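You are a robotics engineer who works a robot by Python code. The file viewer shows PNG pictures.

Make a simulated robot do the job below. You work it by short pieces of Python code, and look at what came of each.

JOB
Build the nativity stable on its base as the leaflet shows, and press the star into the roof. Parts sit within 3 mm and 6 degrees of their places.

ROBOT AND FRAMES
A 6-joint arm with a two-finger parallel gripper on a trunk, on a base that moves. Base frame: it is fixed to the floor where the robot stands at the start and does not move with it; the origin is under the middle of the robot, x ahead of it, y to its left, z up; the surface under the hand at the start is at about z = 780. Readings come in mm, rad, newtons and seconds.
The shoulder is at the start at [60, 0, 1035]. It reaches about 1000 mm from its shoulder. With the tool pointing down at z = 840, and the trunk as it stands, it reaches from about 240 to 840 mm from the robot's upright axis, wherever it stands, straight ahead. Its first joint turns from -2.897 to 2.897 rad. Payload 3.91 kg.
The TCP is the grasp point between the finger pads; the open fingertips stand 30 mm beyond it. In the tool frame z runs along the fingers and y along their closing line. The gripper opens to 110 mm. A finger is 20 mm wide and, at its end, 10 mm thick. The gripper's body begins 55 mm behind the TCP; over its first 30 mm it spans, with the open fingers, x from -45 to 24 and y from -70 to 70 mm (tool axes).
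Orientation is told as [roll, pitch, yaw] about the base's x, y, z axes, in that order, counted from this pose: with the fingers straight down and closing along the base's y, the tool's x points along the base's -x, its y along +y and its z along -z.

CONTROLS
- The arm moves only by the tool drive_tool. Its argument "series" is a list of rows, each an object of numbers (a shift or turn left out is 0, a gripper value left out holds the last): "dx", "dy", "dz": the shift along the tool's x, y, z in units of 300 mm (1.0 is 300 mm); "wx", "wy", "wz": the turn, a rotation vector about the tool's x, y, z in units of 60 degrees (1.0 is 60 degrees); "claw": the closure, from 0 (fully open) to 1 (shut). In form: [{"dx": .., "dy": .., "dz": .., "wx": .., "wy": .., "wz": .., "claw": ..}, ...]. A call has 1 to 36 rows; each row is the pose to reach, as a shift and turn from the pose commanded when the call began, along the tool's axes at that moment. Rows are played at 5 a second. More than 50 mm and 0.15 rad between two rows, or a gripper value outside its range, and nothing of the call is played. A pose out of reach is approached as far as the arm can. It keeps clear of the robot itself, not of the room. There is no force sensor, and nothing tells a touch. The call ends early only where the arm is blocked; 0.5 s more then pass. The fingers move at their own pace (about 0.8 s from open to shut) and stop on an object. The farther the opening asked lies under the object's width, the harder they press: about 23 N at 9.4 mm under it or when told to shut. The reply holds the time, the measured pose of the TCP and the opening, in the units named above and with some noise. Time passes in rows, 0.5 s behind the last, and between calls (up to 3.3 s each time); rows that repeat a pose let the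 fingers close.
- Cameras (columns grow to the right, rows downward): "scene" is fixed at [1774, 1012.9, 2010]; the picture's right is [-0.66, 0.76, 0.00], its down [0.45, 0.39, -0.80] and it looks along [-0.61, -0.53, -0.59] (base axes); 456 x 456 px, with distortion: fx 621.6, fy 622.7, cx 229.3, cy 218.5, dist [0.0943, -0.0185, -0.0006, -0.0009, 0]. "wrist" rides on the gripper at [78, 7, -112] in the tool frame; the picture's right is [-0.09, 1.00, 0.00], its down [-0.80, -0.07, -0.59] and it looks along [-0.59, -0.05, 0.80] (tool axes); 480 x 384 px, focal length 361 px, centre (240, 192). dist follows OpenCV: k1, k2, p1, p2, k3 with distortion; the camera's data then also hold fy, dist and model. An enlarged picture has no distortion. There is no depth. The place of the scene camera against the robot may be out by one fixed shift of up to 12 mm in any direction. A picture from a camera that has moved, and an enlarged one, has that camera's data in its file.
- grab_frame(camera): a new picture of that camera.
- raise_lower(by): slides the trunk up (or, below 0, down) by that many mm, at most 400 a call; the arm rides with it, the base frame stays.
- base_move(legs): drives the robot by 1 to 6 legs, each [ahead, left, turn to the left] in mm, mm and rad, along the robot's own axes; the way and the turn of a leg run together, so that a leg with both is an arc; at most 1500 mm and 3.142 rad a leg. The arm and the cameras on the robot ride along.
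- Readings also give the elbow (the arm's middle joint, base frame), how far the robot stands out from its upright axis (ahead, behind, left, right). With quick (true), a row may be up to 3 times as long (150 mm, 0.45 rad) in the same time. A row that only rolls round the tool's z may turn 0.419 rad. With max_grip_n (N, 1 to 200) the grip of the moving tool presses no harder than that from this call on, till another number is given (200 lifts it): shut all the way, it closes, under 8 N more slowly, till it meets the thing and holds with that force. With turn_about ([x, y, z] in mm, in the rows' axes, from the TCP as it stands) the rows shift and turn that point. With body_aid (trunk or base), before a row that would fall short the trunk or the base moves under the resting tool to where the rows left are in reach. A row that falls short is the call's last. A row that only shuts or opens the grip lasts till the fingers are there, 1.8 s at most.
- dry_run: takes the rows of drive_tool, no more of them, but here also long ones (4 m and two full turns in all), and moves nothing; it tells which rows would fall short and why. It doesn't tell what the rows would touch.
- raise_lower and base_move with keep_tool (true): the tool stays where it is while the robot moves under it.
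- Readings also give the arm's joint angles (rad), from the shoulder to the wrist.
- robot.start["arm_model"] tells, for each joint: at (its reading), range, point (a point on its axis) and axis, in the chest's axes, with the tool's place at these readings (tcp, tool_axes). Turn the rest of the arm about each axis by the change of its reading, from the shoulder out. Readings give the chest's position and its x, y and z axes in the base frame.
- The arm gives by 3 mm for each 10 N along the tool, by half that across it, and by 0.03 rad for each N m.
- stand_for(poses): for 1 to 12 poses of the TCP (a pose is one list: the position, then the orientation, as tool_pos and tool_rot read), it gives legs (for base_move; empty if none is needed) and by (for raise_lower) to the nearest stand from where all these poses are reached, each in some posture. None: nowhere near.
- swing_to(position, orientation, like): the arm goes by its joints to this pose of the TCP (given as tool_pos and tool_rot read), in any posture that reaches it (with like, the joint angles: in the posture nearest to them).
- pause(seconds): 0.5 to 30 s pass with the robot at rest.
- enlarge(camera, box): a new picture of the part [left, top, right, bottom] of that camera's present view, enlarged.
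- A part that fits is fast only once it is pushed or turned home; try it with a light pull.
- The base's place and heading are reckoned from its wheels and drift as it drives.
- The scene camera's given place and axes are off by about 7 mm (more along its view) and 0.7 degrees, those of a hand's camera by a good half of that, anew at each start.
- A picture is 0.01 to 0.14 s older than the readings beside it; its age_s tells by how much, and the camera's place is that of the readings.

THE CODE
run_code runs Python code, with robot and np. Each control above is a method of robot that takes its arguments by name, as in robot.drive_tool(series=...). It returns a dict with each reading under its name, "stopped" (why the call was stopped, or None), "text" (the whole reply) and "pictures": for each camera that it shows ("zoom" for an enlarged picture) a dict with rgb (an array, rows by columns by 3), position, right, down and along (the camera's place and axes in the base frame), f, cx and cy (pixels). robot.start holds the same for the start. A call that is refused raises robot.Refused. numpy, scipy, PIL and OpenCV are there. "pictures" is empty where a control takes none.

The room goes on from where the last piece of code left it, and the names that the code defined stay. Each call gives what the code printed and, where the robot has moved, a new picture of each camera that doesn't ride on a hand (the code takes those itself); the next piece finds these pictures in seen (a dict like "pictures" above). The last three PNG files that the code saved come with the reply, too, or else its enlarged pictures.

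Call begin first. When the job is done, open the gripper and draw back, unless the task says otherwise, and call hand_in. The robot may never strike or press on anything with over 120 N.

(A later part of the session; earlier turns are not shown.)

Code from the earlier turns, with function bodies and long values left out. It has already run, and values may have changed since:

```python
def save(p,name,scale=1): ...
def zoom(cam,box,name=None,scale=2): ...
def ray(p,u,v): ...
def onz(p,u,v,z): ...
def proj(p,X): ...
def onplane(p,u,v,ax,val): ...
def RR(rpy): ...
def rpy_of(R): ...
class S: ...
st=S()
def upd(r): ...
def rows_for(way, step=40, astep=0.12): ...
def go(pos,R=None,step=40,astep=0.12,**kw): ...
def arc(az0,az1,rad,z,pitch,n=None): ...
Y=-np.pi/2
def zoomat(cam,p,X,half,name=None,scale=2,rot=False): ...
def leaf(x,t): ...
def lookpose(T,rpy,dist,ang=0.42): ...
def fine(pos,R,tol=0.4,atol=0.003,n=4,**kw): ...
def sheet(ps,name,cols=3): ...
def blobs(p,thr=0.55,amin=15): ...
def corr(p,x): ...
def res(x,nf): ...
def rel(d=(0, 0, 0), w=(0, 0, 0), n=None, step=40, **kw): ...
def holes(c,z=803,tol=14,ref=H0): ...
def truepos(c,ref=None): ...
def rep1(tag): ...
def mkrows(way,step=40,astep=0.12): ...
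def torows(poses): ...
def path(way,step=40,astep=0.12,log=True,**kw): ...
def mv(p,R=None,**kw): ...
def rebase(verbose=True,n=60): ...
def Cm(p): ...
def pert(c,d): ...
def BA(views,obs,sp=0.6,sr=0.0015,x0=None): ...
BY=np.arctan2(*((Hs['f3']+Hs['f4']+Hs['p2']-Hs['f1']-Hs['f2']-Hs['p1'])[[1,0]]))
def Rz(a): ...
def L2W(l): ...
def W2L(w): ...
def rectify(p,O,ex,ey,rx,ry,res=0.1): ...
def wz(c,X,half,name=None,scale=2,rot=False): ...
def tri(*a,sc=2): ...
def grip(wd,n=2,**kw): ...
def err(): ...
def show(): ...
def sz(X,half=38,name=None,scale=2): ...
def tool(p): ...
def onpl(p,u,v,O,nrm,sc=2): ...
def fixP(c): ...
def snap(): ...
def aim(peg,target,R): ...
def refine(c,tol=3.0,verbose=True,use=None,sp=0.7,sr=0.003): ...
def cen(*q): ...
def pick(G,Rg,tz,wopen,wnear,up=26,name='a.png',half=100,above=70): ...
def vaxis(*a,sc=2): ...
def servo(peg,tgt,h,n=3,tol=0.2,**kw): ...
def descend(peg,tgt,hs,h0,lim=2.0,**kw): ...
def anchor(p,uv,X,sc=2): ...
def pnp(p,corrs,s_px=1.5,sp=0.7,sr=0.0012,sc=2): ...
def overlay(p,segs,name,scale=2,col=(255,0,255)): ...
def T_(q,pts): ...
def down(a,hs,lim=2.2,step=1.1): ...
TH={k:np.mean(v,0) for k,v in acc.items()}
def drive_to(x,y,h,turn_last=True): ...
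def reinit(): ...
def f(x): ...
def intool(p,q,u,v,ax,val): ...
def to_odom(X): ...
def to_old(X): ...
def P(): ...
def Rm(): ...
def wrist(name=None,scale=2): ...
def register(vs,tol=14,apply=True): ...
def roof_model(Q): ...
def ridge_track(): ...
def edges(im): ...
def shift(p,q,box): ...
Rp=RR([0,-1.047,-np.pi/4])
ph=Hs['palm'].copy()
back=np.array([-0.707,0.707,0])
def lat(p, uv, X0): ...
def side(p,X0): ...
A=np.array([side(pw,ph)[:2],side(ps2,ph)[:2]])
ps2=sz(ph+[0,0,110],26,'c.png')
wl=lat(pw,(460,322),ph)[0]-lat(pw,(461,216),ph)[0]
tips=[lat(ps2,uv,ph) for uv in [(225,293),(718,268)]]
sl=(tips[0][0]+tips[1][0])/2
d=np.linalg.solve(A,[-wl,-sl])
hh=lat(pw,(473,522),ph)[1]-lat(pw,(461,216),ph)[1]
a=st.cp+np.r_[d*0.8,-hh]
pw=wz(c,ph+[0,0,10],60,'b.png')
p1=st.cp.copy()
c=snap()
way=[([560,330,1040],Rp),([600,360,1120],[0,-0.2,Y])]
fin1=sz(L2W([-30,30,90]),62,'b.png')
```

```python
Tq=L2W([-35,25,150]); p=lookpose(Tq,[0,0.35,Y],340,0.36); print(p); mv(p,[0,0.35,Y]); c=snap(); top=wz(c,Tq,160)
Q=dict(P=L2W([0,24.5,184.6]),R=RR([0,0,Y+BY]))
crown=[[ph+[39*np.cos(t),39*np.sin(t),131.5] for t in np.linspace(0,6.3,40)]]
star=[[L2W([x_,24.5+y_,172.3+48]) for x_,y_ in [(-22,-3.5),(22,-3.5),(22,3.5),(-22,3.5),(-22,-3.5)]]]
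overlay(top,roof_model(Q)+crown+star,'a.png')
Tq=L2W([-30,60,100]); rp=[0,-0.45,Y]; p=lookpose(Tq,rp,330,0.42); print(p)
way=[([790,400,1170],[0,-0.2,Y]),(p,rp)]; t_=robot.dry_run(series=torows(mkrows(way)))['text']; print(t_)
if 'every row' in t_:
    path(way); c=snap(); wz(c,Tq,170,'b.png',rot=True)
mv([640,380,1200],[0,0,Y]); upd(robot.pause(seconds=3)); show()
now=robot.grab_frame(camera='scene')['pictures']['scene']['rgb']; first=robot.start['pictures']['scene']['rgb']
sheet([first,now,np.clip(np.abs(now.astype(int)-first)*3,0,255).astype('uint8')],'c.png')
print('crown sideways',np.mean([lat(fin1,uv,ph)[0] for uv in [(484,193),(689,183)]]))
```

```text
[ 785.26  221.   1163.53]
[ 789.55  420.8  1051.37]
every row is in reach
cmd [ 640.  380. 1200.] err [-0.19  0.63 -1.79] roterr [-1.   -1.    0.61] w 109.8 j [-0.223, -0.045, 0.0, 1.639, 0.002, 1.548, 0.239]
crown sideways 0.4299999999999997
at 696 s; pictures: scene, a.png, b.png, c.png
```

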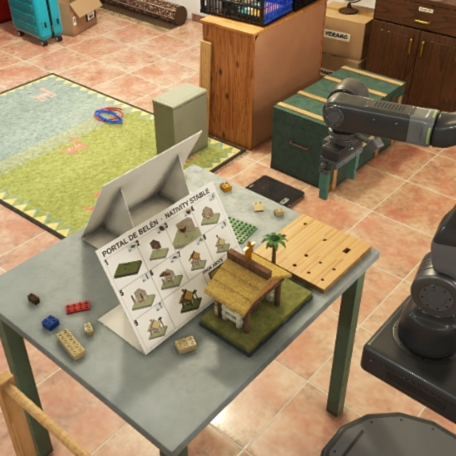

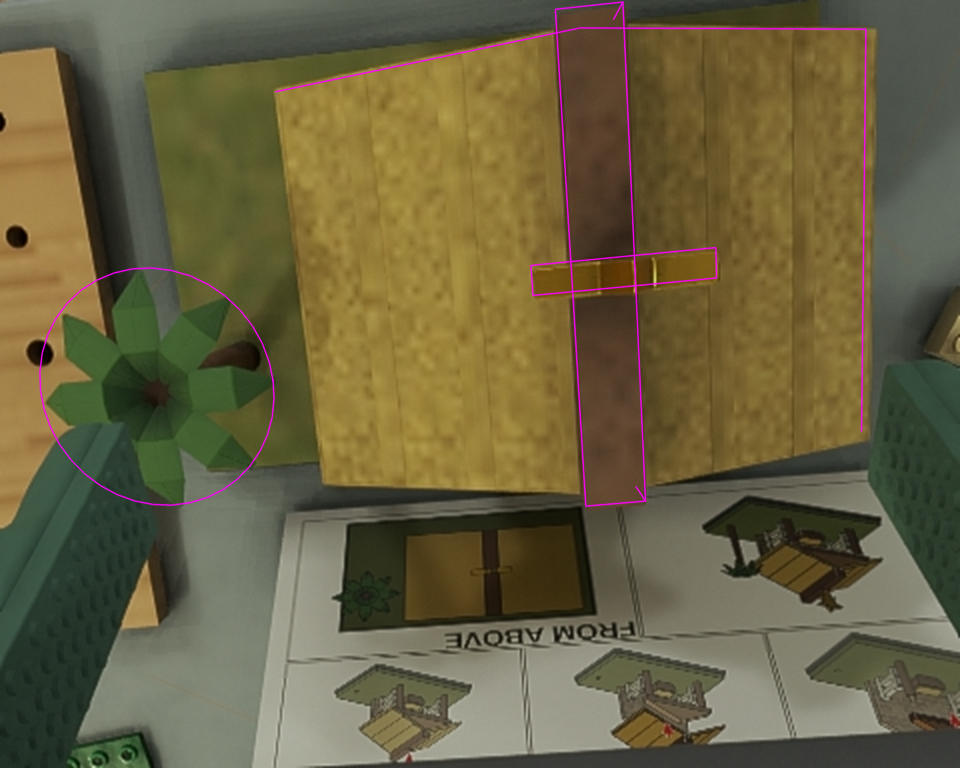

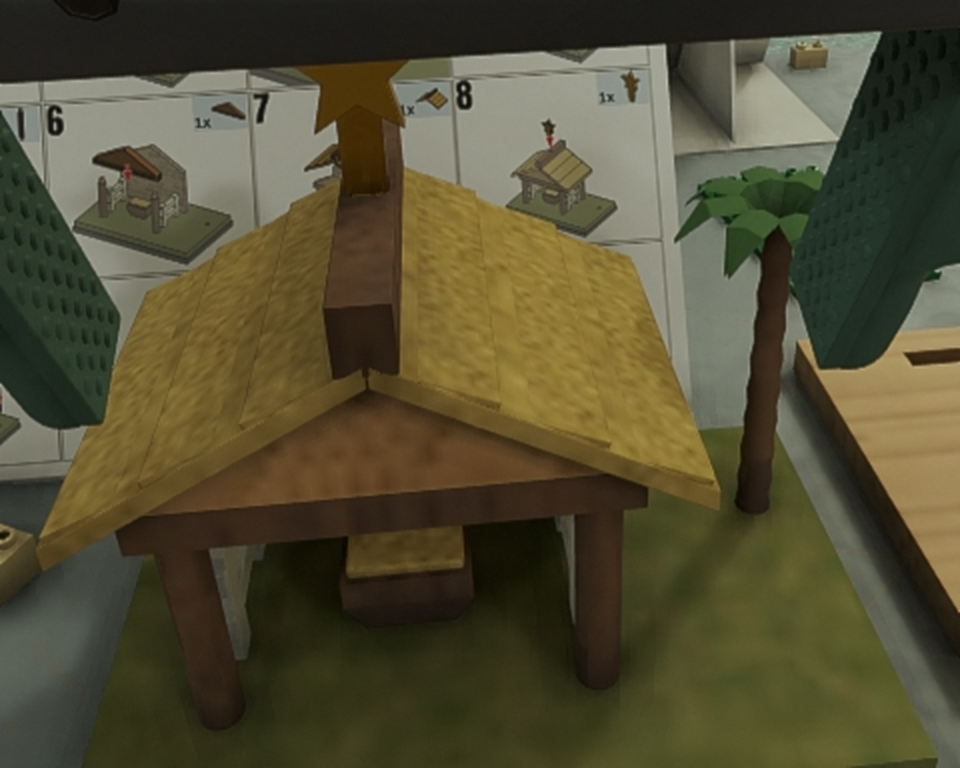

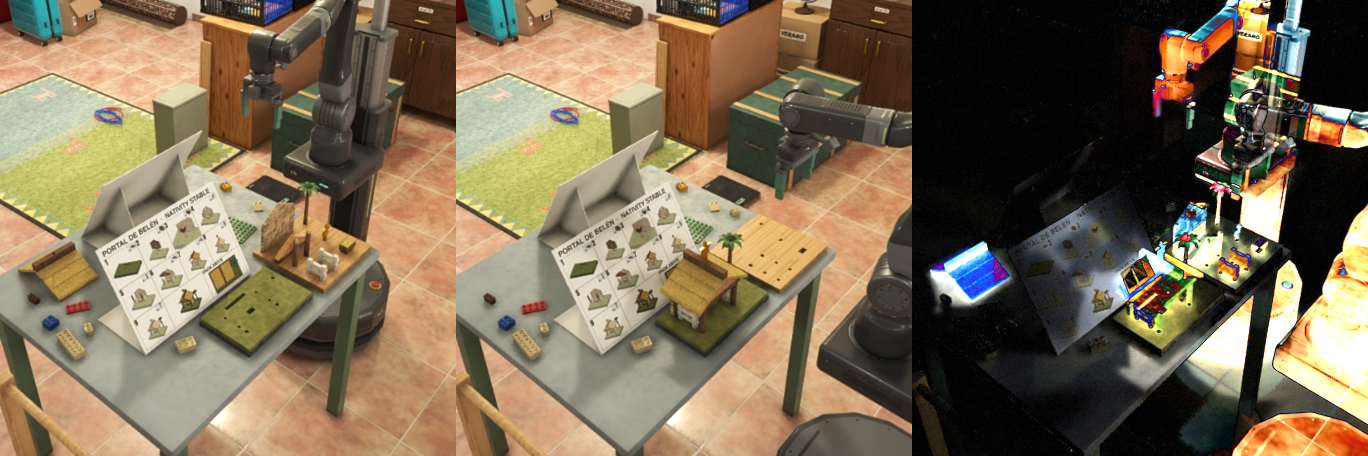

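Request:
hand_in()

```text
Handed in.
```

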